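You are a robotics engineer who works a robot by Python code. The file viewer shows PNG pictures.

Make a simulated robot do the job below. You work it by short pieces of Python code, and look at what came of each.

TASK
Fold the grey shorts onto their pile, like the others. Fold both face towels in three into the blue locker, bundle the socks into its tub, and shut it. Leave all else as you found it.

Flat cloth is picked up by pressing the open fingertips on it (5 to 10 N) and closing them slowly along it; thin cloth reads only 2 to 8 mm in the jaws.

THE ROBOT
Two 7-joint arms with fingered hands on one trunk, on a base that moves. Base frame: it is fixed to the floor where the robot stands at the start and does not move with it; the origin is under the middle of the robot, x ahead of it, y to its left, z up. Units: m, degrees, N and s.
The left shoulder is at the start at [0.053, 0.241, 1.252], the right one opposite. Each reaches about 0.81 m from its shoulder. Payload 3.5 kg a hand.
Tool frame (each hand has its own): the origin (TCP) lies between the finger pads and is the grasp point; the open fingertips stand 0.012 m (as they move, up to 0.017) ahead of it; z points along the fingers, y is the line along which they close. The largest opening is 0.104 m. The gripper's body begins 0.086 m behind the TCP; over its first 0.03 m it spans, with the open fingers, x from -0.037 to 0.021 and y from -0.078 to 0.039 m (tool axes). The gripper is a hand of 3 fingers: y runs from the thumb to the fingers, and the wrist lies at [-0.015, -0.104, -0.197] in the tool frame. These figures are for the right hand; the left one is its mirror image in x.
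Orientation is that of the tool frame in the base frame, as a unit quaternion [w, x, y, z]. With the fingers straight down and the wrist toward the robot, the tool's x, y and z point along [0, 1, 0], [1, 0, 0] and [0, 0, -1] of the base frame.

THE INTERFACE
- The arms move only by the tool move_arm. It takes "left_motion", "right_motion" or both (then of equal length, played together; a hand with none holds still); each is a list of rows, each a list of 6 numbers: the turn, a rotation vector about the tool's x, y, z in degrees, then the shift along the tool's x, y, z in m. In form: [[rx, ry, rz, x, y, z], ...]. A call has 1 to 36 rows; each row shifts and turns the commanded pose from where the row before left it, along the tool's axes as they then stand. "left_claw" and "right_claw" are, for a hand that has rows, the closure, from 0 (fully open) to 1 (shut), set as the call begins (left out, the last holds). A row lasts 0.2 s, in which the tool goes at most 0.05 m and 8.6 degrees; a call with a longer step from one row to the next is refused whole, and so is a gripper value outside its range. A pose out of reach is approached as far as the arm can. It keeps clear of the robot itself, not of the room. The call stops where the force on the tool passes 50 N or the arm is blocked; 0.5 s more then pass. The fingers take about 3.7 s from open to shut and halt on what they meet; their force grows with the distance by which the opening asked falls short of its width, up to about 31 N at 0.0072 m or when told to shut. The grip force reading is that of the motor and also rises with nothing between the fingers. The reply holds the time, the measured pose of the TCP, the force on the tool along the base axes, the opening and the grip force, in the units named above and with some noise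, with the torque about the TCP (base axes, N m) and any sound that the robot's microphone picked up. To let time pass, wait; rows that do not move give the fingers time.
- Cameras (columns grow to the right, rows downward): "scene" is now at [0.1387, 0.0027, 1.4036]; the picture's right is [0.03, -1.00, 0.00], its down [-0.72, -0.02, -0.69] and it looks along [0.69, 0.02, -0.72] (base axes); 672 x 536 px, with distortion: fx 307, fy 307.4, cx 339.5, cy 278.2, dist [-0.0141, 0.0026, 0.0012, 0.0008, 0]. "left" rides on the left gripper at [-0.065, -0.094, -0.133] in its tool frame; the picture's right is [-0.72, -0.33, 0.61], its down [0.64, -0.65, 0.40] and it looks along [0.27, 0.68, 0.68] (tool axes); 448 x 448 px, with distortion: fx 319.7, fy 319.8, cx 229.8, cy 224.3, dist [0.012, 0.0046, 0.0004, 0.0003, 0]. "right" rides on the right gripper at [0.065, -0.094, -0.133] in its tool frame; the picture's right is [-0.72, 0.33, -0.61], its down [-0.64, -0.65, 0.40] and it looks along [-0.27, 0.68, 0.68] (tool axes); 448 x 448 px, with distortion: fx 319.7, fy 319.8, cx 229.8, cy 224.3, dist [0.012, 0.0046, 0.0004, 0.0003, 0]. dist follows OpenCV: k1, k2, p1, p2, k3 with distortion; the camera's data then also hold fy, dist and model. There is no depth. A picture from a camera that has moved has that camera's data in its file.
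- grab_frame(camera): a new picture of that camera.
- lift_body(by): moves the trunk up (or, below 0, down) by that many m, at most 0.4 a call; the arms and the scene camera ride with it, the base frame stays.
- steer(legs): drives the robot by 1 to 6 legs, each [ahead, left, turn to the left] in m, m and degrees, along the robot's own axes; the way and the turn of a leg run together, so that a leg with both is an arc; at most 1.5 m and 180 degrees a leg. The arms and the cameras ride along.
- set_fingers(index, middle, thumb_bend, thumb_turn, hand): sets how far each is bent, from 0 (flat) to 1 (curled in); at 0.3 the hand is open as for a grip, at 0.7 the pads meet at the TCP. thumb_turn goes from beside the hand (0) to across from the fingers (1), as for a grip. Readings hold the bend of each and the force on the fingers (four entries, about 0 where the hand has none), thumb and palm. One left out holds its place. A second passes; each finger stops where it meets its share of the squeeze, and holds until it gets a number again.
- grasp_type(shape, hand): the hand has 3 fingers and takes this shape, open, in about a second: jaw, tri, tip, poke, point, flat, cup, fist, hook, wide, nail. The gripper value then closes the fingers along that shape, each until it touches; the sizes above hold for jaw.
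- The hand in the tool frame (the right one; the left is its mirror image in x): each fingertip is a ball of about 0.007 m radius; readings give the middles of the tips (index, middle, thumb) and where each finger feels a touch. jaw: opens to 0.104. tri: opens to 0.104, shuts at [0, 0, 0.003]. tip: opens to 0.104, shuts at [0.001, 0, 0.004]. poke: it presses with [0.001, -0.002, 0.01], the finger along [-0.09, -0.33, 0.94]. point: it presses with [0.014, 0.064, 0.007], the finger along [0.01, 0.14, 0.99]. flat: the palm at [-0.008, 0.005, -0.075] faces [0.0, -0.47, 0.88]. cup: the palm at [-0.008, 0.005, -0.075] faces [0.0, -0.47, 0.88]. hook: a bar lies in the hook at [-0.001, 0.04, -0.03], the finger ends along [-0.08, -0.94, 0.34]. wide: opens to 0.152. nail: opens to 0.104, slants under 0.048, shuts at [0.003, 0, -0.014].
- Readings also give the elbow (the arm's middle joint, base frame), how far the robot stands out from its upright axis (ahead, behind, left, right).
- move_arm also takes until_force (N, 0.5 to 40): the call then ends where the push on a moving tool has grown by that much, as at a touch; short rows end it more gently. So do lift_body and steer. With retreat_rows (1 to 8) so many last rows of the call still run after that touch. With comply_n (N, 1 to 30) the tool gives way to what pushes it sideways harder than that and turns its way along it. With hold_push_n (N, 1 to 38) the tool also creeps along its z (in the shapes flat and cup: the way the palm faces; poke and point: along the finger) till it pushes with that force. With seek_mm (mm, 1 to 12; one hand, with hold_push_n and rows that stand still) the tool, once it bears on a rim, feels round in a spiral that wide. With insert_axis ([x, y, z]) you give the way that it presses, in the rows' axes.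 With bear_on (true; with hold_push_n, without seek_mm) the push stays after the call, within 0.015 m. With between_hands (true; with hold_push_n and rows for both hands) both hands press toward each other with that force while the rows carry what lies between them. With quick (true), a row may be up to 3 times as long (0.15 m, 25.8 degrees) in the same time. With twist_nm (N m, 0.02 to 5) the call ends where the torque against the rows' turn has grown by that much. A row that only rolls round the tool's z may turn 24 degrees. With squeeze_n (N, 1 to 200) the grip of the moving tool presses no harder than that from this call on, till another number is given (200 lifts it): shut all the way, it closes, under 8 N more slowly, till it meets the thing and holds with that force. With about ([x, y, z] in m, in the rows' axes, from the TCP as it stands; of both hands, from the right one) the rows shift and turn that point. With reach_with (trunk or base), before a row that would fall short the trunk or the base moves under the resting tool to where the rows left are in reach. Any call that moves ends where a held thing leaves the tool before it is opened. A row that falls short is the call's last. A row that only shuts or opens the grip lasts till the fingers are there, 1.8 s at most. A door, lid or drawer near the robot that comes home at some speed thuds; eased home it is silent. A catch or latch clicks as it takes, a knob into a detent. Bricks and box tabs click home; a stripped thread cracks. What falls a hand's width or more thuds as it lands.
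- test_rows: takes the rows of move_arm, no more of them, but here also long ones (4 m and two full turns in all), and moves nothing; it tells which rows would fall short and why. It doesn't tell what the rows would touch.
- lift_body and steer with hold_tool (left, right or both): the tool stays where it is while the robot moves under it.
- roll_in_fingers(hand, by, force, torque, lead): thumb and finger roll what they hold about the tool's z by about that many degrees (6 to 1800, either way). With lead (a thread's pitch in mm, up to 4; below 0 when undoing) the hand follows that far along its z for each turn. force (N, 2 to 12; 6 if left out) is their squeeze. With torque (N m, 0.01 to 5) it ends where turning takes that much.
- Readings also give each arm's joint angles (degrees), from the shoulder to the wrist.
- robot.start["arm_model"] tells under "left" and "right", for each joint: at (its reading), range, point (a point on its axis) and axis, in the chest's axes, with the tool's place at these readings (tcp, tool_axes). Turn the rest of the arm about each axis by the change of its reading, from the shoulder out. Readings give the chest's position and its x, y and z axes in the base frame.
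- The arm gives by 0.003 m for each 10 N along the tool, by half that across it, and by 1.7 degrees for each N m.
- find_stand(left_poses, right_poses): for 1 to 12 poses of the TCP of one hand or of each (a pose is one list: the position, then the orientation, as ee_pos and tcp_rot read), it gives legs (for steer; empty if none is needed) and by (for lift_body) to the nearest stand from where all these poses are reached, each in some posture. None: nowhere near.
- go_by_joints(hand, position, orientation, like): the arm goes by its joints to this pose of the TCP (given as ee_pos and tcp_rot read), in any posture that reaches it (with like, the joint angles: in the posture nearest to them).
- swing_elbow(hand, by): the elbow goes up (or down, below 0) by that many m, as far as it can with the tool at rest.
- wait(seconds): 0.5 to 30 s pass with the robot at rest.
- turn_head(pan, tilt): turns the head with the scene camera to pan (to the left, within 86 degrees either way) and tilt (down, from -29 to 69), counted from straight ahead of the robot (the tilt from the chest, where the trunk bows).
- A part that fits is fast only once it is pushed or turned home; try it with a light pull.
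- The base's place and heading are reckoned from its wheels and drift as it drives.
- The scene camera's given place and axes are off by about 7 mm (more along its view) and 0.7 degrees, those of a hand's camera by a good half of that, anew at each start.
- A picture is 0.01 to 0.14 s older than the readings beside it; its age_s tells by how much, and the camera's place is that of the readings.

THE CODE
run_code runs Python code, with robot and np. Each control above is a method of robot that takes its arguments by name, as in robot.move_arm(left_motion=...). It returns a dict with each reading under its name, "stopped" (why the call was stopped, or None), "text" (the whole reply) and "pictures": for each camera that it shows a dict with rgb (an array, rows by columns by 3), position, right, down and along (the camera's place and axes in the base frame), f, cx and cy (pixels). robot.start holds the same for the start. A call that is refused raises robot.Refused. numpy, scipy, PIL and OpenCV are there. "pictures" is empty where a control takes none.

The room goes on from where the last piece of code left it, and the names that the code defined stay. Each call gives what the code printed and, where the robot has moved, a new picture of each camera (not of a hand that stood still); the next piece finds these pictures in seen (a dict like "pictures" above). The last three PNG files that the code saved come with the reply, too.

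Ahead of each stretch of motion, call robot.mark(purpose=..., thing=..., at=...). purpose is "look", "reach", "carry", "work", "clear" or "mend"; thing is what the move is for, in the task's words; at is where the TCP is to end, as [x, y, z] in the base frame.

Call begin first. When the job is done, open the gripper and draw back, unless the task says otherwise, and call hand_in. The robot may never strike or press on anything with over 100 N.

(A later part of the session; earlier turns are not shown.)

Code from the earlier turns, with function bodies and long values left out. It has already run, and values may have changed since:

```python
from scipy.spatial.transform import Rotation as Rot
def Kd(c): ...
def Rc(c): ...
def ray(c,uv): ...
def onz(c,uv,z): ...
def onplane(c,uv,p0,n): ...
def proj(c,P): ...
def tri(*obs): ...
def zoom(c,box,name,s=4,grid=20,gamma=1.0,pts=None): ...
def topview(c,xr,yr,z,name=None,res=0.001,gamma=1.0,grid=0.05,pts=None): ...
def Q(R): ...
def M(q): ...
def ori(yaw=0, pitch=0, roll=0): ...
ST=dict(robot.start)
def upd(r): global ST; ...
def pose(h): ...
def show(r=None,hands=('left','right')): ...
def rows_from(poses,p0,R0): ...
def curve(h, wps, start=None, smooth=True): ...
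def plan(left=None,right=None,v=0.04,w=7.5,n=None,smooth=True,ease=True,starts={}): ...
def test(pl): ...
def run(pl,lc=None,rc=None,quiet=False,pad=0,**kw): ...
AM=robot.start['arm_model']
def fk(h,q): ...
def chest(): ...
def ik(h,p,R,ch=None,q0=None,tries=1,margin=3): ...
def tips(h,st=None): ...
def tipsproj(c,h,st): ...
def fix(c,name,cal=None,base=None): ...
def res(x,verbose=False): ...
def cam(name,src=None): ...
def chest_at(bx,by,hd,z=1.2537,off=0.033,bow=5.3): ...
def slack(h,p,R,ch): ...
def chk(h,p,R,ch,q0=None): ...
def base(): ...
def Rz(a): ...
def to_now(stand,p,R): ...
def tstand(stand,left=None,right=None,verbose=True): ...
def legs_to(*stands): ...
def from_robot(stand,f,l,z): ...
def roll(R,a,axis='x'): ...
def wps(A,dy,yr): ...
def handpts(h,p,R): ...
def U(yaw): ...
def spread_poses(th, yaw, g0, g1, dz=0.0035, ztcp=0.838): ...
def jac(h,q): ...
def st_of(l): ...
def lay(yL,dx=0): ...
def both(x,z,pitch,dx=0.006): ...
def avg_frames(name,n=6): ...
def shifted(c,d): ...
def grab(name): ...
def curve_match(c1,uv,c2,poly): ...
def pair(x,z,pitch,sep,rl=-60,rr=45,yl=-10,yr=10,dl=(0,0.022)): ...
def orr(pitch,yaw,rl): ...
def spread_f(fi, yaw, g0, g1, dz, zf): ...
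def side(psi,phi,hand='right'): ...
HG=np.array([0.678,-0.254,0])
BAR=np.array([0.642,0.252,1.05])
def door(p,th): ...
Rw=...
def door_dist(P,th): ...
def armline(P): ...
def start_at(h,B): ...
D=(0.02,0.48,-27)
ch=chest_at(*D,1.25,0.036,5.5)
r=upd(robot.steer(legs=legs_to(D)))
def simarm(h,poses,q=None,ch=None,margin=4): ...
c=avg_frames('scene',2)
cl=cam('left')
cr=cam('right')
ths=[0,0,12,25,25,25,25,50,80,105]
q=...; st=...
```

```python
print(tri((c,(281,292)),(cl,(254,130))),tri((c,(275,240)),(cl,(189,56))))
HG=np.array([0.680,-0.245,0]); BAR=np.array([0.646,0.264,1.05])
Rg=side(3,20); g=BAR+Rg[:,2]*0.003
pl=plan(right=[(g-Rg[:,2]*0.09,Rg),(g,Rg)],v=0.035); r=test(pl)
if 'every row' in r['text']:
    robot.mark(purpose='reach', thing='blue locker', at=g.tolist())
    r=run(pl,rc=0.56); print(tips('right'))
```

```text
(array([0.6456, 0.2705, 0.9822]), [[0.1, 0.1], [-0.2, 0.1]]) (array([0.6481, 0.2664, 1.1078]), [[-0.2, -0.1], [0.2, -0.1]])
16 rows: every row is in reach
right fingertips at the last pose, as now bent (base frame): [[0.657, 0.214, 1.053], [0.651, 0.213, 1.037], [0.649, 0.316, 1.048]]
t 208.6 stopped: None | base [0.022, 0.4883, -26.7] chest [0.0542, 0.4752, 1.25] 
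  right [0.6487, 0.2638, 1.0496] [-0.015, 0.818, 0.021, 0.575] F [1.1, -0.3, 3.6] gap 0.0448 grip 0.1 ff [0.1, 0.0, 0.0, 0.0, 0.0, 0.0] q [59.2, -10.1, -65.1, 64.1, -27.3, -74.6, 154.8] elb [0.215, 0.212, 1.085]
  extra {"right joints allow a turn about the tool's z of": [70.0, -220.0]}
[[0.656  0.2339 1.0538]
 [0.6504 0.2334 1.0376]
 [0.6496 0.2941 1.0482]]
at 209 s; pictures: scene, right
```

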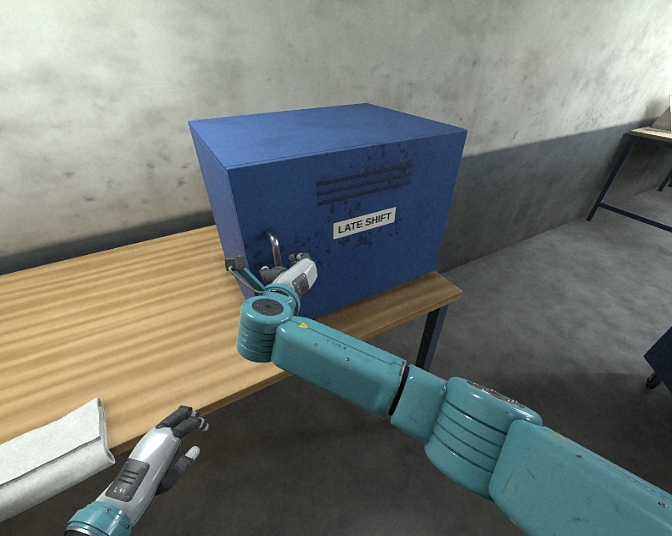

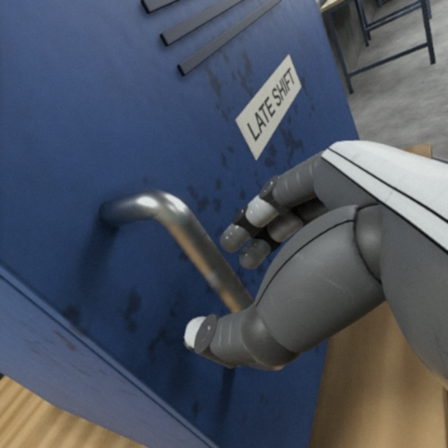

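```python
p,R=pose('right')
r=run(plan(right=[(p+[0.001,0.003,0],R)],n=8,ease=False),rc=1.0); print(tips('right'))
p,R=pose('right')
W=[(door(p,th),Rz(th*0.7)@R) for th in (2,6,12,18,25)]
pl=plan(right=W,v=0.02); r=test(pl)
if 'every row' in r['text']:
    robot.mark(purpose='work', thing='blue locker', at=W[-1][0].tolist())
    r=run(pl,comply_n=8); print(r['text'][-400:])
```

```text
t 212.2 stopped: None | base [0.022, 0.4883, -26.7] chest [0.0541, 0.4756, 1.2507] 
  right [0.6499, 0.2681, 1.0496] [-0.016, 0.819, 0.022, 0.573] F [2.0, 2.5, 2.9] gap 0.0 grip 31.3 ff [11.1, 0.0, 0.0, 0.1, 4.9, 0.1] q [67.7, -8.1, -78.8, 63.3, -14.9, -77.8, 164.0] elb [0.229, 0.1951, 1.117]
  extra {'right_touch': [[0.007, 0.0056, -0.0189], None, [-0.0001, -0.0079, -0.0193]], "right joints allow a turn about the tool's z of": [70.0, -220.0]}
[[0.655  0.2688 1.0538]
 [0.6479 0.2693 1.0398]
 [0.6504 0.273  1.0483]]
13 rows: every row is in reach
right fingertips at the last pose, as now bent (base frame): [[0.44, 0.209, 1.054], [0.433, 0.207, 1.04], [0.434, 0.212, 1.048]]
t 215.3 stopped: None | base [0.022, 0.4883, -26.7] chest [0.0544, 0.4747, 1.2507] 
  right [0.4351, 0.2055, 1.0495] [-0.106, 0.806, 0.145, 0.564] F [3.6, -3.9, 4.0] gap 0.0 grip 31.1 ff [19.4, 0.1, 0.0, 0.0, 9.4, 0.0] q [53.1, 40.1, -78.4, 130.6, -17.0, -78.6, 156.9] elb [0.052, 0.013, 1.085]
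  extra {'right_touch': [[0.0074, 0.0055, -0.0195], None, [-0.0006, -0.0084, -0.0207]], "right joints allow a turn about the tool's z of": [90.0, -220.0]}
8.6, 156.9]
right_elbow: [0.052, 0.013, 1.085]
right joints allow a turn about the tool's z of: [90.0, -220.0]
trunk travel left (down, up): [-0.344, 0.41]
robot x, y, heading: [0.022, 0.4883, -26.7]
stands out: [0.51, 0.24, 0.49, 0.48]
chest position: [0.0544, 0.4747, 1.2507]
chest axes: [[0.8874, -0.4511, -0.0949], [0.4531, 0.8914, 0.0003], [0.0844, -0.0432, 0.9955]]
head pan, tilt: [-3.0, 38.1]
at 215 s; pictures: scene, right
```

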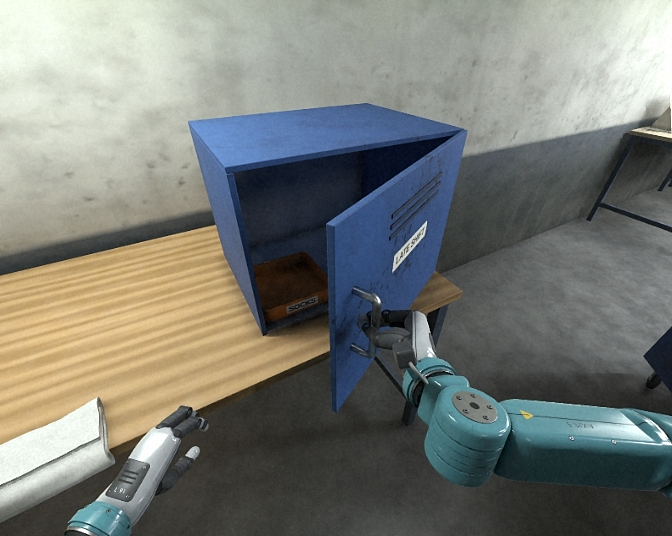

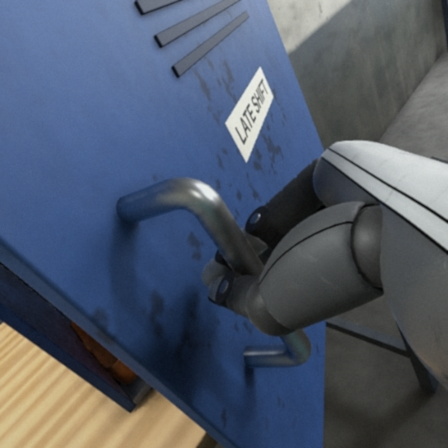

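```python
c=cam('scene'); t=onz(c,(332.5,224),1.238); print(t,np.degrees(np.arctan2(-(t[0]-HG[0]),t[1]-HG[1])),np.linalg.norm((t-HG)[:2]))
p,R=pose('right')
robot.mark(purpose='reach', thing='blue locker', at=door([0.725,0.25,1.21],25).tolist())
r=run(plan(right=[(p,R)],n=5,ease=False),rc=0.62,quiet=True)
W=[(p-R[:,2]*0.05+[0,0,0.015],R),(door([0.615,0.26,1.20],25),side(20,35)),(door([0.66,0.255,1.30],25),side(20,62)),(door([0.725,0.25,1.285],25),side(20,78))]
pl=plan(right=W,v=0.04); r=test(pl)
o=simarm('right',pl['right'][1]); print(min(door_dist(armline(P),25).min() for q,P in o), min(door_dist(handpts('right',a,b)[1:],25).min() for a,b in pl['right'][1]))
if 'every row' in r['text']: r=run(pl)
```

```text
[0.4354 0.2592 1.238 ] 25.881221305836654 0.5604293974688291
12 rows: right hand would fall short: row 3, 4 (row 3: joint 4 at its end (1 is at the shoulder); short by 0.01 m and 1.0 degrees; another posture of the arm reaches the last pose; with reach_with the robot looks for a place from which the rows are in reach)
right fingertips at the last pose, as now bent (base frame): [[0.527, 0.204, 1.283], [0.511, 0.198, 1.279], [0.502, 0.254, 1.282]]
0.22347918479628087 0.12083330334183999
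at 218 s; pictures: scene, right
```

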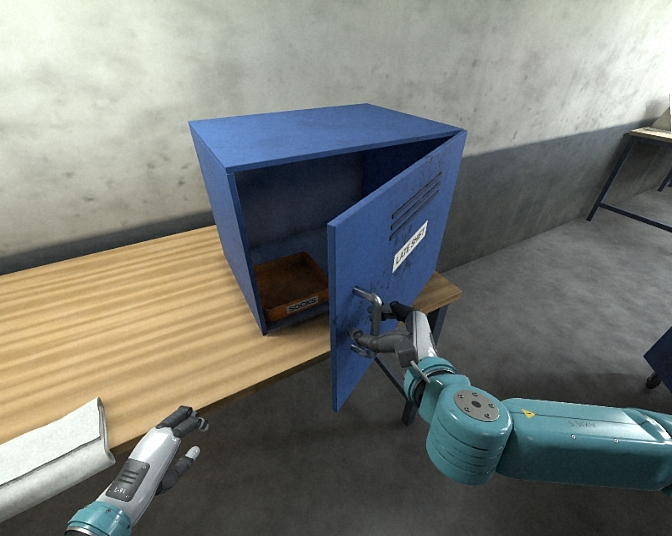

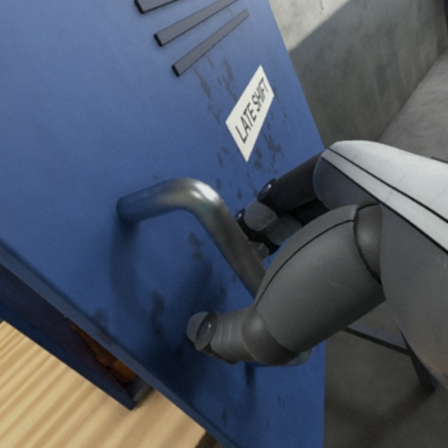

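```python
p,R=pose('right')
W=[(p-R[:,2]*0.03+[0,0,0.02],side(22,30)),(door([0.625,0.26,1.19],26),side(22,48)),(door([0.66,0.255,1.295],26),side(20,66)),(door([0.725,0.25,1.285],26),side(20,78))]
pl=plan(right=W,v=0.04); r=test(pl)
o=simarm('right',pl['right'][1]); print(min(door_dist(armline(P),26).min() for q,P in o), [round(float(door_dist(handpts('right',a,b)[:1],26).min()),3) for a,b in pl['right'][1]])
if 'every row' in r['text']: r=run(pl)
```

```text
10 rows: every row is in reach
right fingertips at the last pose, as now bent (base frame): [[0.518, 0.201, 1.283], [0.502, 0.195, 1.279], [0.494, 0.251, 1.282]]
0.2174088344819788 [0.028, 0.043, 0.046, 0.048, 0.049, 0.043, 0.045, 0.047, 0.044, 0.049]
t 220.7 stopped: None | base [0.022, 0.4883, -26.8] chest [0.054, 0.4751, 1.2507] 
  right [0.5024, 0.2234, 1.2857] [-0.011, 0.98, 0.168, 0.104] F [-0.4, -0.1, 0.9] gap 0.0403 grip 0.1 ff [0.1, 0.0, 0.0, 0.0, 0.0, 0.1] q [126.9, 3.8, -91.1, 70.3, 79.4, -103.4, 108.0] elb [0.197, 0.143, 1.407]
  extra {"right joints allow a turn about the tool's z of": [40.0, -160.0]}
at 221 s; pictures: scene, right
```

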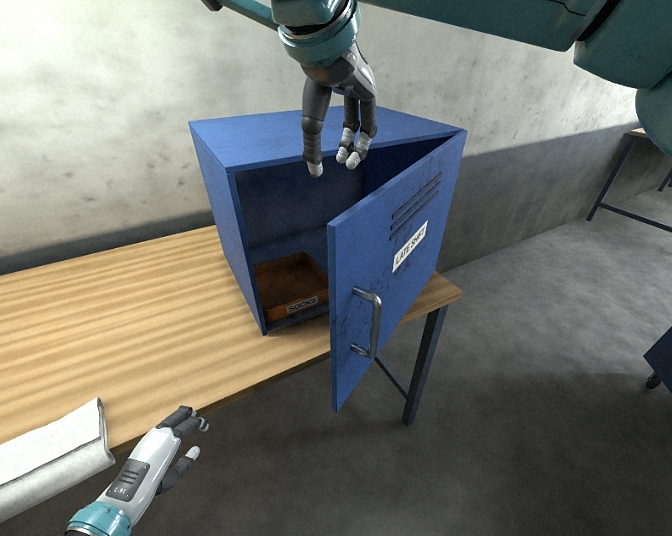

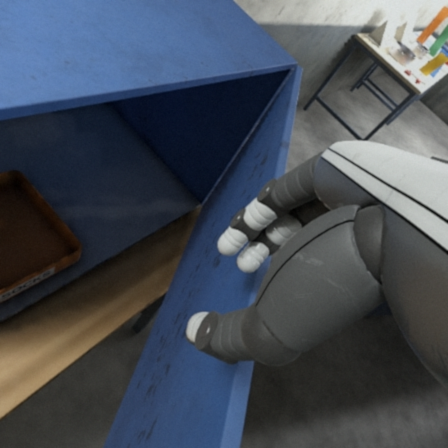

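```python
W=[(door([0.725,0.25,1.21],26),side(20,86))]+[(door([0.715,0.245,1.208],th),side(20+(th-26)*0.15,88)) for th in (32,44,56,68,78,84)]
pl=plan(right=W,v=0.03); r=test(pl)
if 'every row' in r['text']:
    robot.mark(purpose='work', thing='blue locker', at=W[-1][0].tolist())
    r=run(pl)
```

```text
21 rows: every row is in reach
right fingertips at the last pose, as now bent (base frame): [[0.217, -0.18, 1.202], [0.202, -0.188, 1.202], [0.185, -0.135, 1.203]]
t 225.3 stopped: None | base [0.022, 0.4883, -26.7] chest [0.0542, 0.4752, 1.2499] 
  right [0.1983, -0.1595, 1.2057] [-0.007, 0.969, 0.248, 0.019] F [0.0, 0.4, 0.3] gap 0.0403 grip 0.0 ff [0.0, 0.0, 0.0, 0.0, 0.0, 0.0] q [133.8, 82.7, -102.0, 104.4, 72.3, -90.6, 52.2] elb [-0.122, -0.037, 1.284]
  extra {"right joints allow a turn about the tool's z of": [100.0, -120.0]}
at 225 s; pictures: scene, right
```

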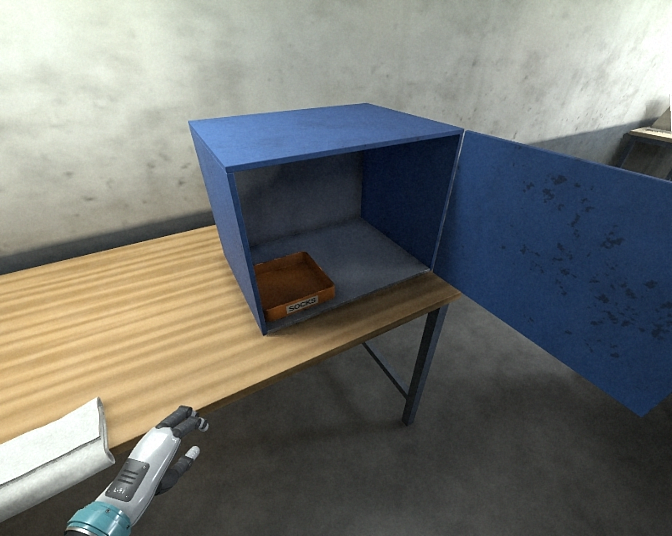

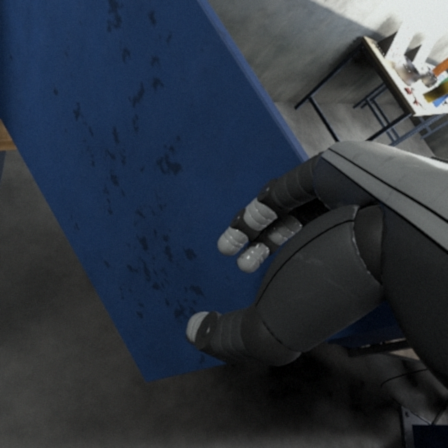

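```python
c=avg_frames('scene',3); S14=c
def dang(t): return np.degrees(np.arctan2(-(t[0]-HG[0]),t[1]-HG[1]))
t=onz(c,(641,415.5),0.826); print(t,dang(t))
zoom(c,(220,140,480,350),'a.png',5,gamma=0.55,grid=10)
W=[(door([0.715,0.245,1.207],th),side(28.7+(th-84)*0.1,88)) for th in (90,97,104)]
pl=plan(right=W,v=0.02); r=test(pl)
if 'every row' in r['text']:
    robot.mark(purpose='work', thing='blue locker', at=W[-1][0].tolist())
    r=run(pl,until_force=7)
    c=grab('scene')
```

```text
[ 0.1188 -0.2519  0.826 ] 90.69930138327545
10 rows: every row is in reach
right fingertips at the last pose, as now bent (base frame): [[0.216, -0.35, 1.204], [0.201, -0.358, 1.204], [0.182, -0.305, 1.205]]
t 229.8 stopped: stopped in row 6 (right hand): the force on the tool changed by as much as was asked; the commanded pose now lies on the row's line, as far along as the tool got | base [0.022, 0.4883, -26.7] chest [0.0535, 0.4766, 1.2516] 
  right [0.1896, -0.2422, 1.208] [-0.001, 0.966, 0.258, 0.015] F [-1.5, 6.8, 0.5] gap 0.04 grip 0.1 ff [0.0, 7.0, 0.0, 0.0, 0.0, 0.0] q [127.2, 79.7, -97.9, 84.3, 72.5, -82.6, 35.5] elb [-0.106, -0.041, 1.289]
  extra {'right_touch': [None, [-0.0142, 0.0596, -0.0342], None], "right joints allow a turn about the tool's z of": [100.0, -70.0], 'stopped in row 6 (right hand)': "the force on the tool changed by as much as was asked; the commanded pose now lies on the row's line, as far along as the tool got"}
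at 230 s; pictures: scene, right, a.png
```

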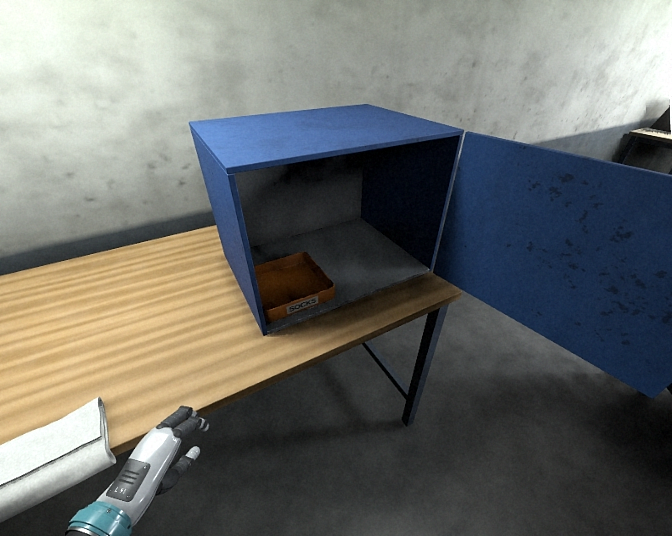

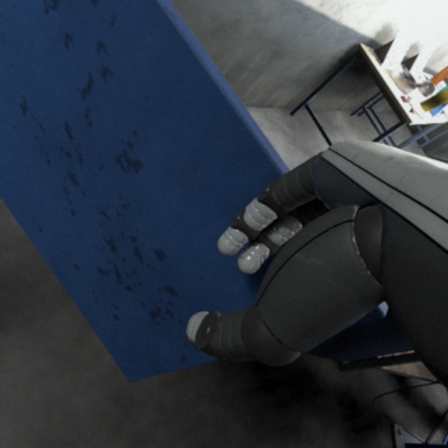

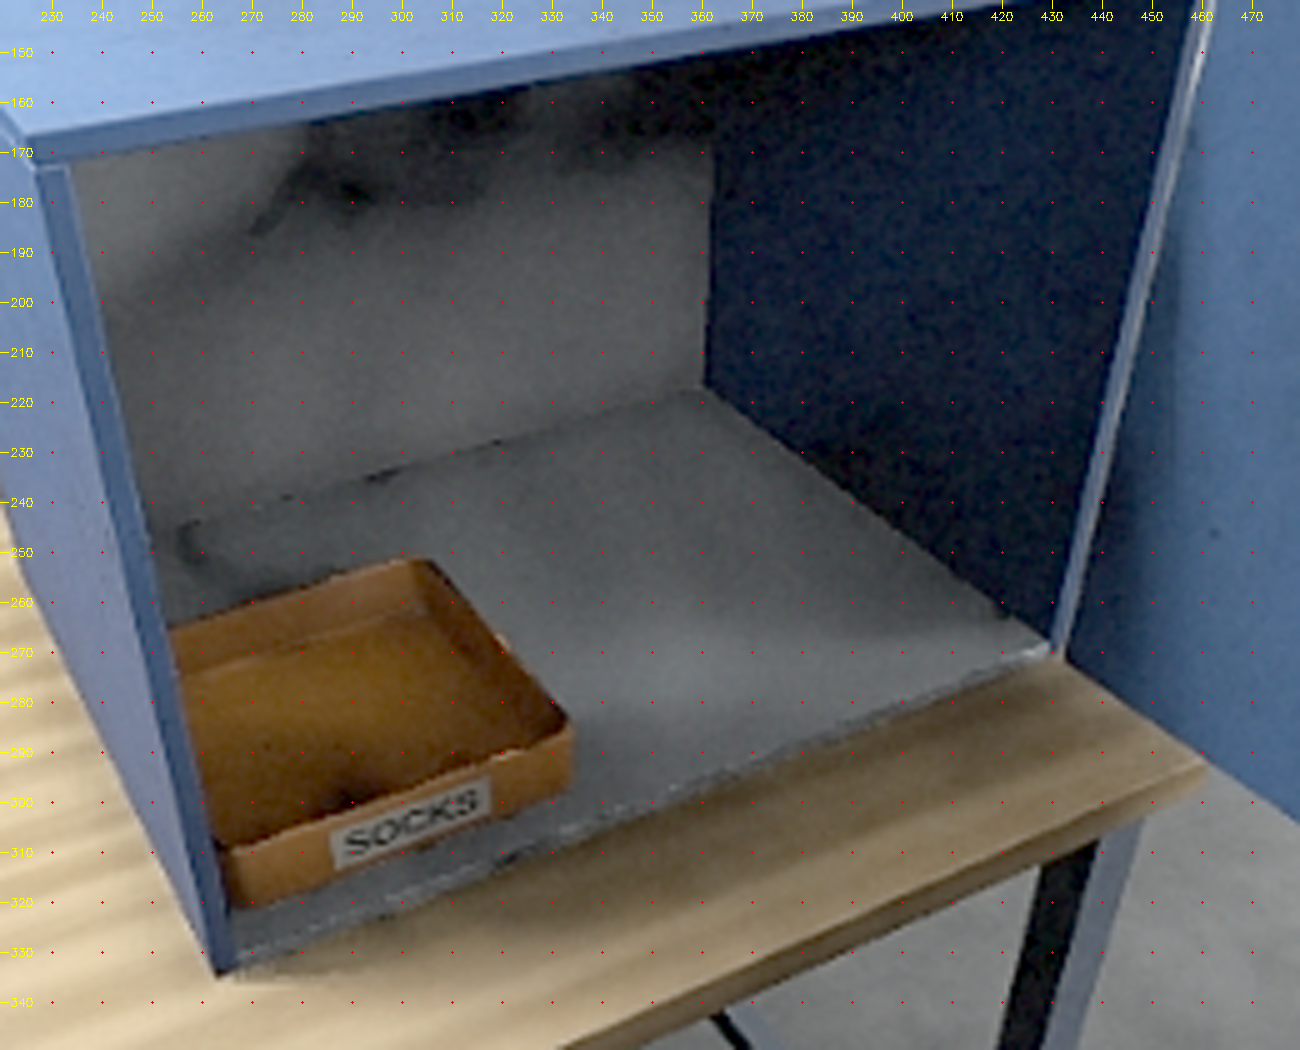

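```python
c=S14
print('floor corners',onz(c,[(429.5,269),(360,216.5),(266,331)],0.827))
print('tub bottom',onz(c,[(334,297),(267,321.5)],0.827))
tb=onz(c,(334,297),0.827); print('tub top',onplane(c,[(333.5,284.5)],tb,[1,0,0]))
zt=onplane(c,(333.5,284.5),tb,[1,0,0])[2]; print(onz(c,[(305,251.5),(265,308.5)],zt))
print('roof',onplane(c,[(233,172),(456,137)],[0.697,0,0],[1,-0.018,0]))
p,R=pose('right'); b=base()
W=[(p+[0.0,0.07,0.0],R),(from_robot(b,0.43,-0.30,1.10),Rz(b[2])@ori(0,25)@Rz(0)),(from_robot(b,0.44,-0.20,0.97),Rz(b[2])@ori(12,35))]
pl=plan(right=W,v=0.045); r=test(pl)
o=simarm('right',pl['right'][1]); print(min(door_dist(armline(P),100).min() for q,P in o), min(door_dist(handpts('right',a,b_),100).min() for a,b_ in pl['right'][1][2:]),o[-1][0].round(),o[-1][1][3])
if 'every row' in r['text']:
    robot.mark(purpose='clear', thing='blue locker', at=W[-1][0].tolist())
    r=run(pl)
```

```text
floor corners [[ 0.6891 -0.2307  0.827 ]
 [ 1.1032 -0.2397  0.827 ]
 [ 0.7022  0.3076  0.827 ]]
tub bottom [[0.7269 0.097  0.827 ]
 [0.7322 0.2941 0.827 ]]
tub top [[0.7269 0.098  0.8732]]
[[0.9154 0.0948 0.8732]
 [0.7316 0.2925 0.8732]]
roof [[ 0.7025  0.3053  1.2263]
 [ 0.693  -0.2249  1.2203]]
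12 rows: right hand would fall short: row 7, 8, 9, 10, 11, 12 (row 7: joint 4 at its end (1 is at the shoulder); short by 0.016 m and 2.0 degrees; another posture of the arm reaches the last pose; with reach_with the robot looks for a place from which the rows are in reach)
right fingertips at the last pose, as now bent (base frame): [[0.351, 0.11, 0.983], [0.346, 0.093, 0.983], [0.305, 0.116, 0.953]]
0.2508899238164126 0.14019647151026352 [  80.   65. -120.  137.  -29.  -65.  107.] [-0.0314 -0.0449  1.1961]
at 230 s; pictures: scene
```

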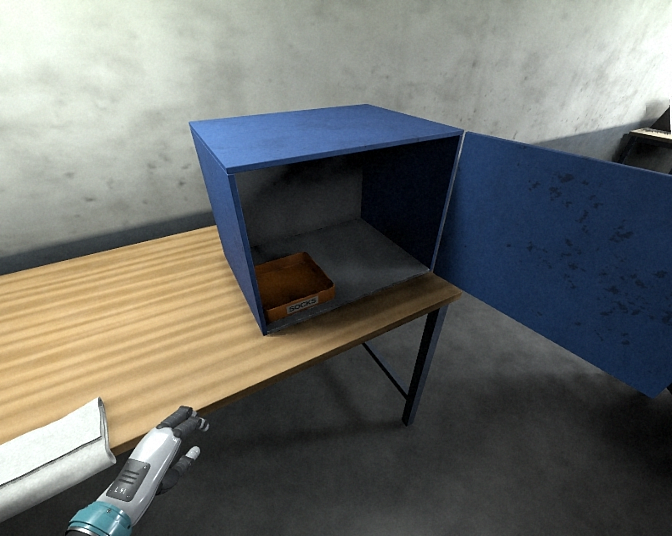

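```python
p,R=pose('right'); b=base()
W=[(p+[0.02,0.07,0.0],R),(from_robot(b,0.56,-0.28,1.08),Rz(b[2])@orr(20,0,20)),(from_robot(b,0.45,-0.17,0.93),Rz(b[2])@orr(35,0,35))]
pl=plan(right=W,v=0.045); r=test(pl)
o=simarm('right',pl['right'][1]); print(min(door_dist(armline(P),100).min() for q,P in o), min(door_dist(handpts('right',a,b_),100).min() for a,b_ in pl['right'][1][2:]),o[-1][0].round(),o[-1][1][3])
if 'every row' in r['text']:
    robot.mark(purpose='clear', thing='blue locker', at=W[-1][0].tolist())
    r=run(pl)
    robot.mark(purpose='reach', thing='white face towel', at=[0.61,0.62,0.93])
    r=upd(robot.turn_head(pan=0,tilt=54))
    r=upd(robot.steer(legs=legs_to((0.16,0.80,0)))); show(r)
```

```text
15 rows: every row is in reach
right fingertips at the last pose, as now bent (base frame): [[0.371, 0.129, 0.947], [0.37, 0.114, 0.938], [0.33, 0.143, 0.914]]
0.24915123588029076 0.11775083012200187 [ 34.  65. -74. 119. -59. -32. 144.] [-0.0861 -0.016   1.1195]
t 233.3 stopped: None | base [0.022, 0.4883, -26.7] chest [0.0541, 0.4752, 1.2497] 
  right [0.3482, 0.1327, 0.9316] [0.094, 0.728, 0.552, 0.397] F [0.9, 0.2, 2.3] gap 0.0412 grip 0.0 ff [0.1, 0.1, 0.0, 0.0, 0.1, 0.1] q [38.7, 65.8, -80.1, 119.6, -59.2, -34.3, 145.3] elb [-0.08, -0.022, 1.125]
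  extra {"right joints allow a turn about the tool's z of": [140.0, -30.0]}
t 237.0 stopped: None | base [0.1619, 0.7952, -1.1] chest [0.1944, 0.7927, 1.2496] 
  left [0.557, 0.9917, 0.9088] [0.276, 0.75, 0.565, 0.207] F [-0.8, 0.8, -0.7] gap 0.023 grip 0.0 ff [0.0, 0.0, 0.0, 0.1, 0.1, 0.0] q [-23.7, 37.8, -15.2, 130.7, -33.6, -22.1, 58.7] elb [0.127, 1.213, 1.022]
  right [0.609, 0.6129, 0.9316] [0.003, 0.585, 0.702, 0.407] F [0.5, 0.5, 1.9] gap 0.0412 grip 0.1 ff [0.2, 0.0, 0.0, 0.1, 0.1, 0.0] q [38.9, 65.8, -80.1, 119.6, -58.9, -34.1, 145.1] elb [0.292, 0.286, 1.126]
at 237 s; pictures: scene, right, left
```

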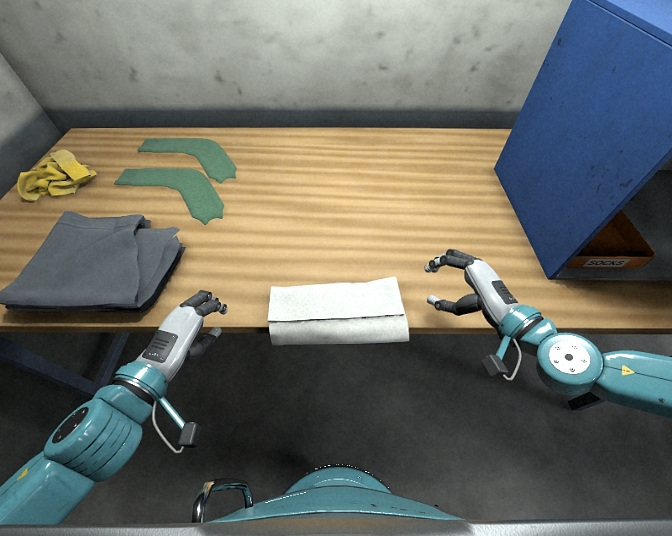

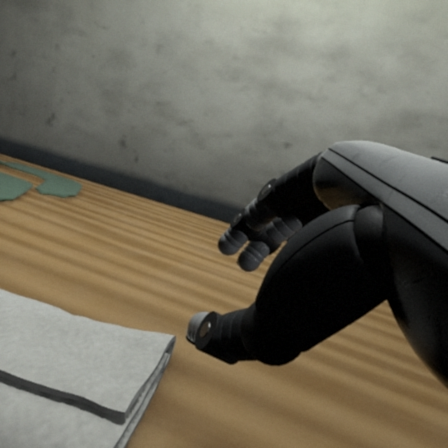

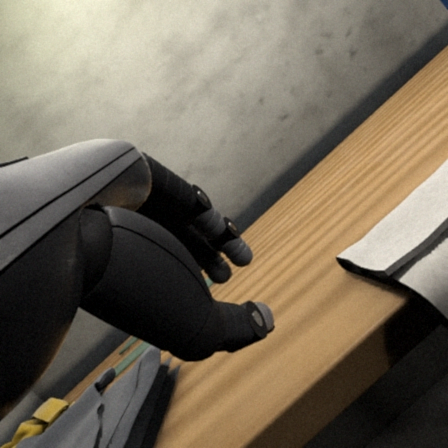

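```python
c=cam('scene'); print(onz(c,[(272,345),(409,341)],0.805), onz(c,[(230,327),(450,326)],0.8206))
RL=orr(62,0,-30); RR=orr(62,0,30)
pl=plan(left=[([0.495,0.905,0.83],RL)],right=[([0.53,0.625,0.895],orr(48,0,32)),([0.495,0.66,0.83],RR)][1:],v=0.03)
pl=plan(left=[([0.52,0.96,0.885],orr(50,0,-20)),([0.495,0.91,0.83],RL)],right=[([0.525,0.625,0.905],orr(48,0,32)),([0.495,0.66,0.83],RR)],v=0.03)
r=test(pl)
for h in('left','right'):
    o=simarm(h,pl[h][1]); print(o[-1][0].round(),o[-1][1][3],o[-1][1][5])
if 'every row' in r['text']:
    robot.mark(purpose='mend', thing='white face towel', at=[0.555,0.895,0.82])
    r=run(pl,lc=0.42,rc=0.42)
```

```text
[[0.5536 0.915  0.805 ]
 [0.5554 0.6391 0.805 ]] [[0.5877 1.0007 0.8206]
 [0.5789 0.5546 0.8206]]
8 rows: every row is in reach
left fingertips at the last pose, as now bent (base frame): [[0.504, 0.903, 0.847], [0.512, 0.917, 0.843], [0.488, 0.908, 0.811]]
right fingertips at the last pose, as now bent (base frame): [[0.508, 0.667, 0.854], [0.515, 0.653, 0.85], [0.483, 0.661, 0.804]]
[-28.  -5.   3.  93. -38.  50.  44.] [0.0768 1.0128 0.9806] [0.3018 1.0217 0.8145]
[  17.   44.  -90.   92. -108.  -73.  154.] [0.2553 0.3608 1.0171] [0.3018 0.5483 0.8144]
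t 239.2 stopped: None | base [0.162, 0.7956, -1.1] chest [0.1945, 0.7927, 1.2494] 
  left [0.495, 0.9108, 0.8304] [0.509, 0.68, 0.491, 0.195] F [-0.3, 1.2, -0.9] gap 0.0594 grip 0.0 ff [0.1, 0.0, 0.1, 0.1, 0.0, 0.0] q [-28.0, 0.1, -1.8, 93.2, -29.8, 46.8, 39.1] elb [0.076, 1.035, 0.9799]
  right [0.4947, 0.661, 0.8302] [0.194, 0.493, 0.679, 0.509] F [1.0, 0.2, 2.8] gap 0.0582 grip 0.1 ff [0.0, 0.1, 0.0, 0.1, 0.1, 0.0] q [17.2, 44.2, -89.9, 92.8, -107.5, -72.7, 153.5] elb [0.255, 0.361, 1.016]
  extra {"left joints allow a turn about the tool's z of": [180.0, -10.0], "right joints allow a turn about the tool's z of": [200.0, -180.0]}
at 239 s; pictures: scene, right, left
```

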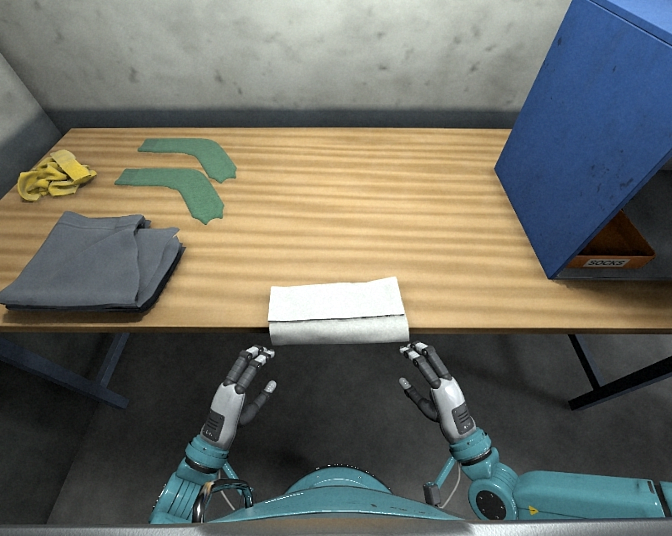

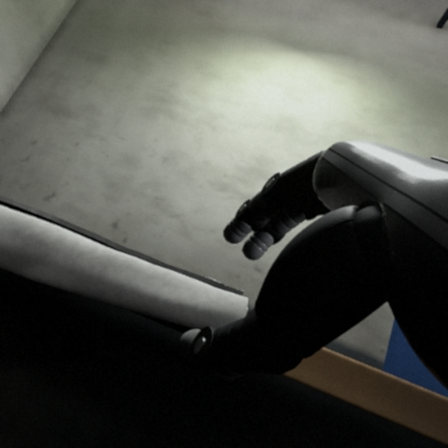

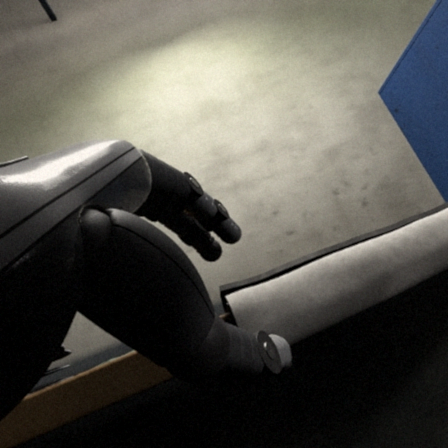

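```python
c=cam('scene'); cl=cam('left'); cr=cam('right')
zoom(cr,(0,180,300,400),'a.png',4,gamma=0.6); zoom(cl,(180,190,448,400),'b.png',4,gamma=0.6)
poly=[(272,345),(300,344.5),(340,343.5),(380,342.5),(409,341)]
for uv in ((180,327),(120,306),(40,281)): print(curve_match(cr,uv,c,poly))
for uv in ((305,340),(360,316),(420,290)): print(curve_match(cl,uv,c,poly))
```

```text
(array([0.5586, 0.6821, 0.7945]), array([387., 342.]), [[-0.1, -0.0], [0.1, -0.0]])
(array([0.559, 0.728, 0.792]), array([365., 343.]), [[0.7, 0.1], [-0.2, 0.1]])
(array([0.5616, 0.793 , 0.7862]), array([333., 344.]), [[0.3, 0.0], [-0.1, 0.1]])
(array([0.5637, 0.8782, 0.7818]), array([292., 345.]), [[0.3, -0.0], [-0.1, -0.0]])
(array([0.5632, 0.8356, 0.7821]), array([312., 344.]), [[-0.7, 0.1], [0.2, 0.1]])
(array([0.5631, 0.7866, 0.7822]), array([336., 344.]), [[-0.9, 0.1], [0.2, 0.1]])
at 239 s; pictures: a.png, b.png
```

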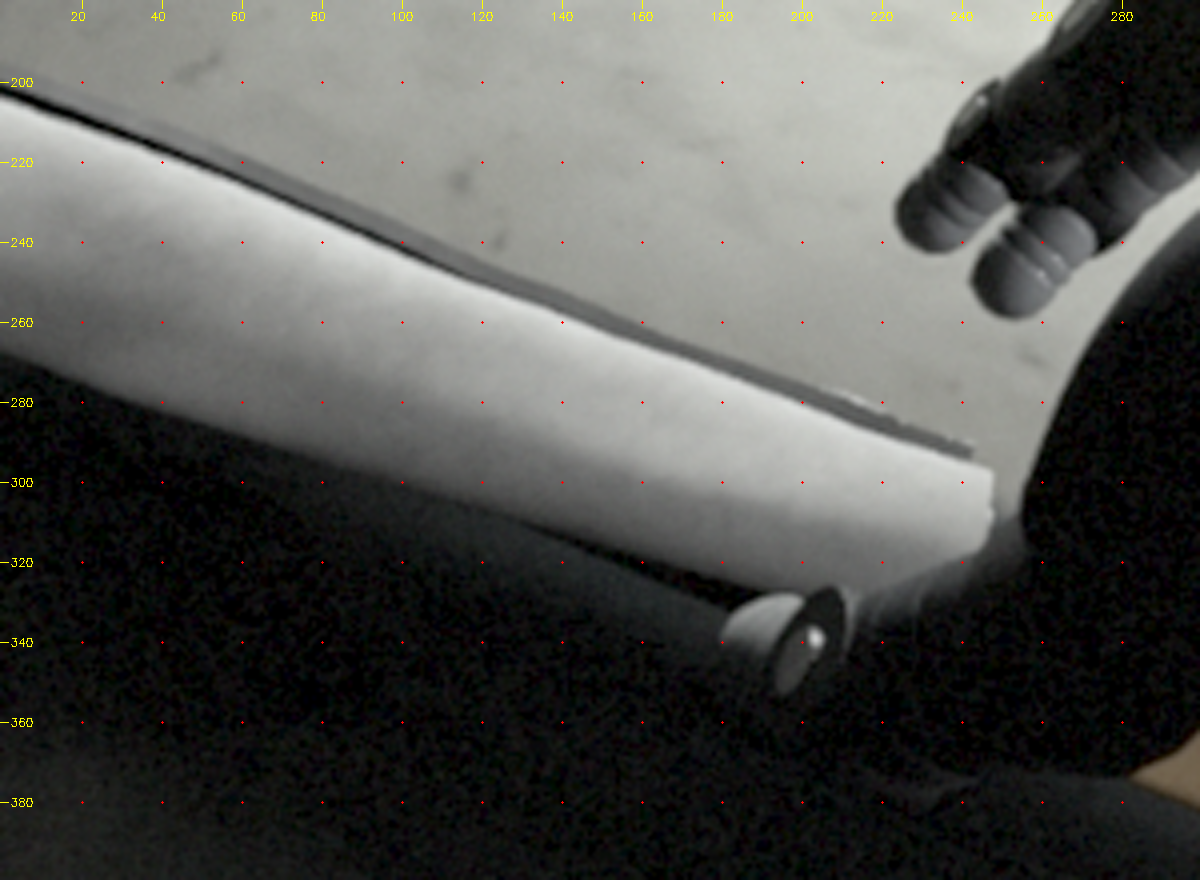

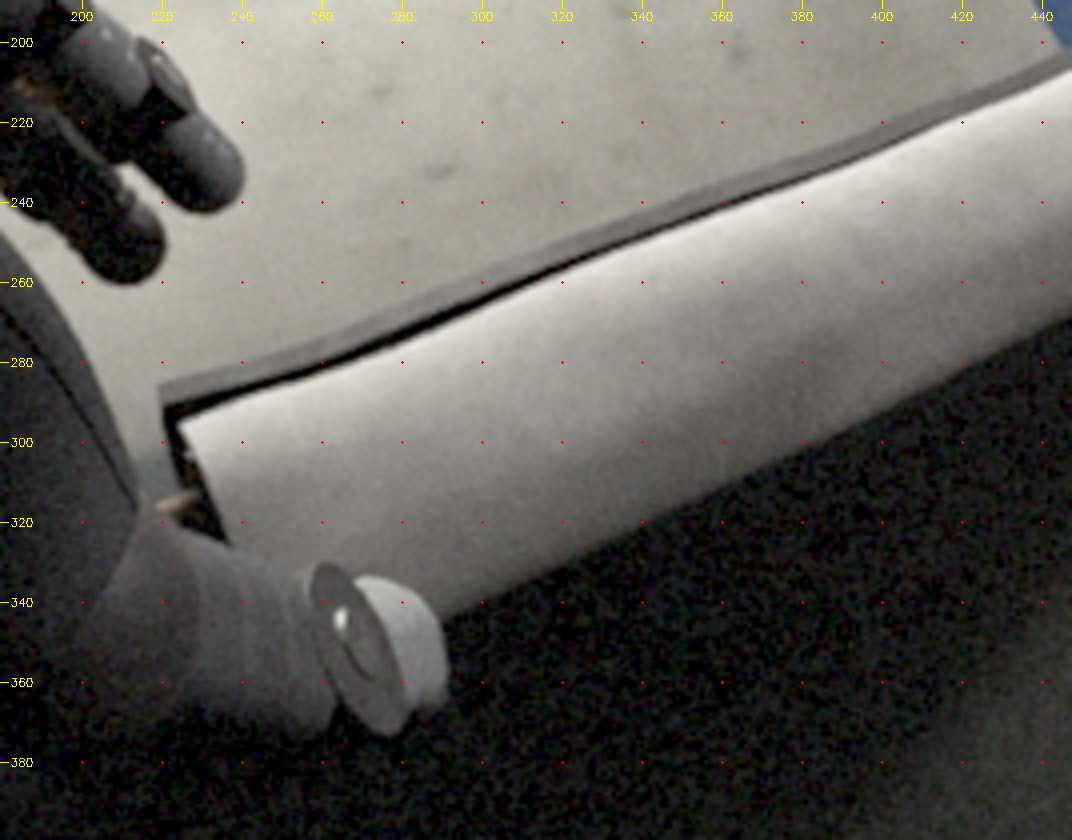

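```python
RL=orr(58,0,-25)
def tcp_for(tip,R,local): return np.array(tip)-R@np.array(local)
f0=tcp_for([0.618,0.845,0.846],RL,[0.002,0.053,0.004])
pl=plan(left=[(f0+[-0.05,0.02,0.02],RL),(f0+[0,0,0.004],RL)],v=0.018); r=test(pl)
if 'every row' in r['text']:
    robot.mark(purpose='mend', thing='white face towel', at=(f0+[0.023,0,-0.01]).tolist())
    r=run(pl,lc=0.1); print(tips('left'))
    r=run(plan(left=[(f0+[0,0,-0.014],RL)],n=4,ease=False),until_force=3); print(tips('left'))
```

```text
8 rows: every row is in reach
left fingertips at the last pose, as now bent (base frame): [[0.606, 0.837, 0.838], [0.612, 0.852, 0.834], [0.568, 0.843, 0.774]]
t 241.3 stopped: None | base [0.162, 0.7956, -1.1] chest [0.1944, 0.7926, 1.2498] 
  left [0.5859, 0.8441, 0.8075] [0.47, 0.677, 0.53, 0.202] F [-0.3, 1.2, -0.7] gap 0.0952 grip 0.0 ff [0.0, 0.1, 0.1, 0.0, 0.0, 0.1] q [-11.5, -1.0, -15.9, 81.3, -8.4, 32.1, 15.2] elb [0.157, 1.021, 0.952]
  extra {"left joints allow a turn about the tool's z of": [110.0, 0.0]}
[[0.6153 0.8369 0.8524]
 [0.6218 0.8534 0.8492]
 [0.5596 0.8428 0.7586]]
t 242.8 stopped: stopped in row 4 (left hand): the force on the tool changed by as much as was asked; the commanded pose now lies on the row's line, as far along as the tool got | base [0.162, 0.7956, -1.1] chest [0.1943, 0.7926, 1.2498] 
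  left [0.5859, 0.8448, 0.7945] [0.47, 0.677, 0.53, 0.201] F [0.0, 0.5, 1.1] gap 0.0952 grip 0.1 ff [0.0, 0.0, 0.1, 0.1, 0.1, 0.0] q [-10.2, -1.3, -15.7, 77.2, -8.2, 34.9, 15.0] elb [0.164, 1.019, 0.95]
  extra {"left joints allow a turn about the tool's z of": [110.0, 0.0], 'stopped in row 4 (left hand)': "the force on the tool changed by as much as was asked; the commanded pose now lies on the row's line, as far along as the tool got"}
[[0.6154 0.8376 0.8394]
 [0.6222 0.8531 0.8369]
 [0.5595 0.8435 0.7457]]
at 243 s; pictures: scene, left
```

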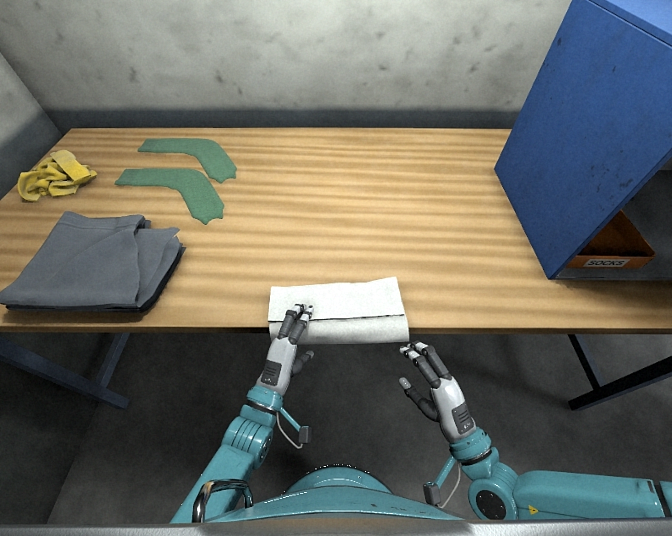

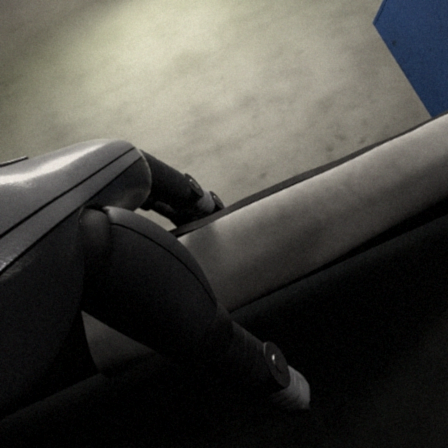

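```python
p,R=pose('left')
r=run(plan(left=[(p+[0.003,0,-0.002],R),(p+[0.025,0,-0.002],R)],n=5))
p,R=pose('left')
RL=orr(62,0,-30)
r=run(plan(left=[(p+[-0.003,0,0.014],R),(p+[-0.05,0.02,0.03],R),([0.525,0.905,0.825],RL)],v=0.025),lc=0.42)
c=grab('scene'); topview(c,(0.48,0.9),(0.55,1.05),0.826,'a.png',res=0.0006,grid=0.05,gamma=2);
```

```text
t 244.3 stopped: None | base [0.162, 0.7956, -1.1] chest [0.1939, 0.7927, 1.2498] 
  left [0.6098, 0.8448, 0.7932] [0.471, 0.677, 0.529, 0.203] F [-2.1, 1.0, 3.6] gap 0.0944 grip 0.1 ff [0.1, 0.1, 0.1, 0.1, 0.1, 0.0] q [-5.8, -1.6, -15.5, 73.1, -7.9, 35.0, 15.5] elb [0.187, 1.017, 0.947]
  extra {"left joints allow a turn about the tool's z of": [120.0, 0.0]}
t 246.0 stopped: None | base [0.162, 0.7956, -1.1] chest [0.1945, 0.7928, 1.2498] 
  left [0.5268, 0.9044, 0.8248] [0.505, 0.684, 0.492, 0.189] F [-0.3, 0.6, -1.1] gap 0.0526 grip 0.0 ff [0.0, 0.0, 0.0, 0.0, 0.0, 0.0] q [-20.6, 11.9, -15.7, 90.0, -5.4, 39.8, 22.4] elb [0.114, 1.089, 0.969]
  extra {"left joints allow a turn about the tool's z of": [190.0, -40.0]}
at 246 s; pictures: scene, left, a.png
```

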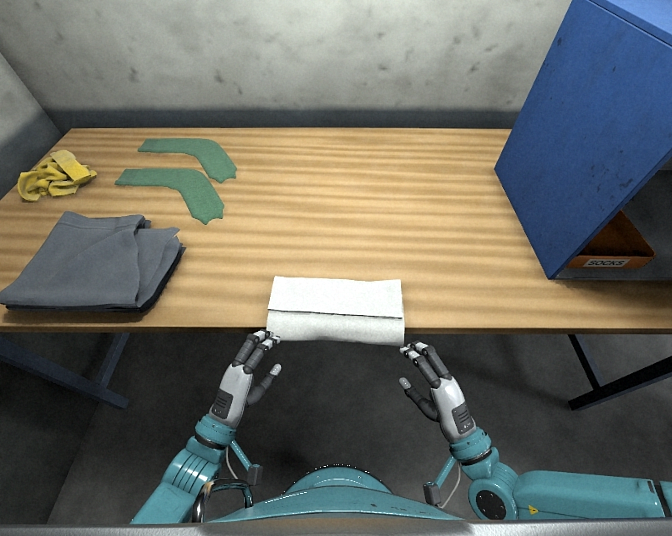

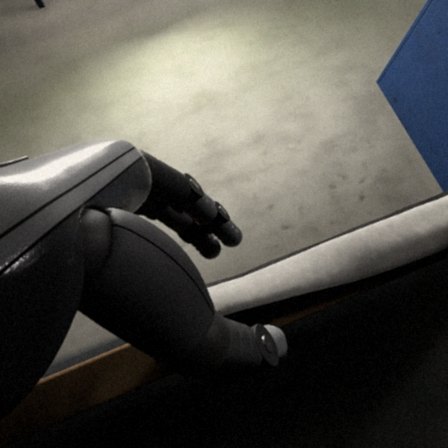

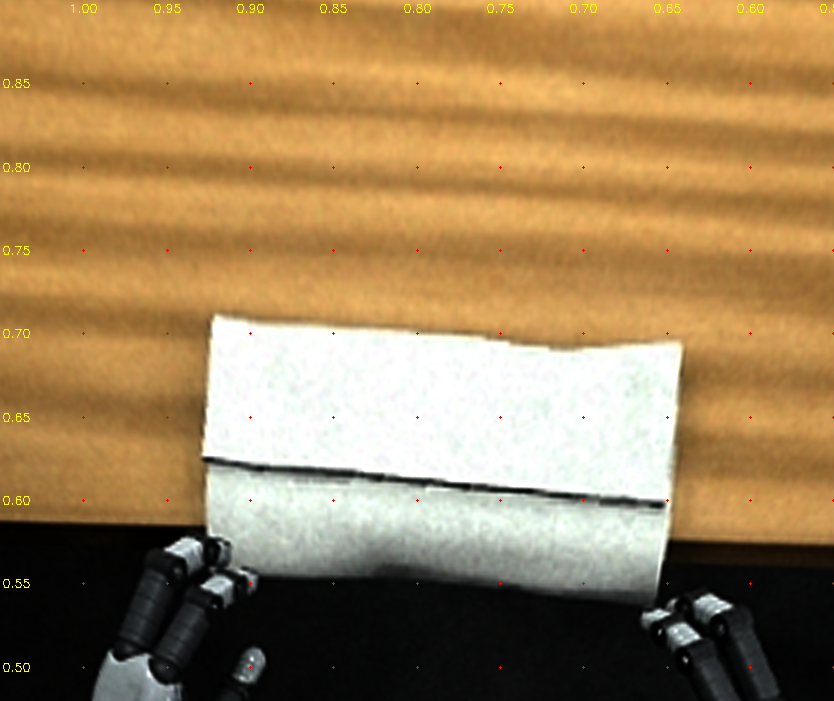

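```python
c=grab('scene'); cl=grab('left'); cr=grab('right')
zoom(c,(255,265,420,360),'a.png',7,gamma=1.0,grid=10)
zoom(cr,(0,180,300,400),'b.png',4,gamma=0.6); zoom(cl,(180,190,448,400),'c.png',4,gamma=0.6)
```

```text
at 246 s; pictures: a.png, b.png, c.png
```

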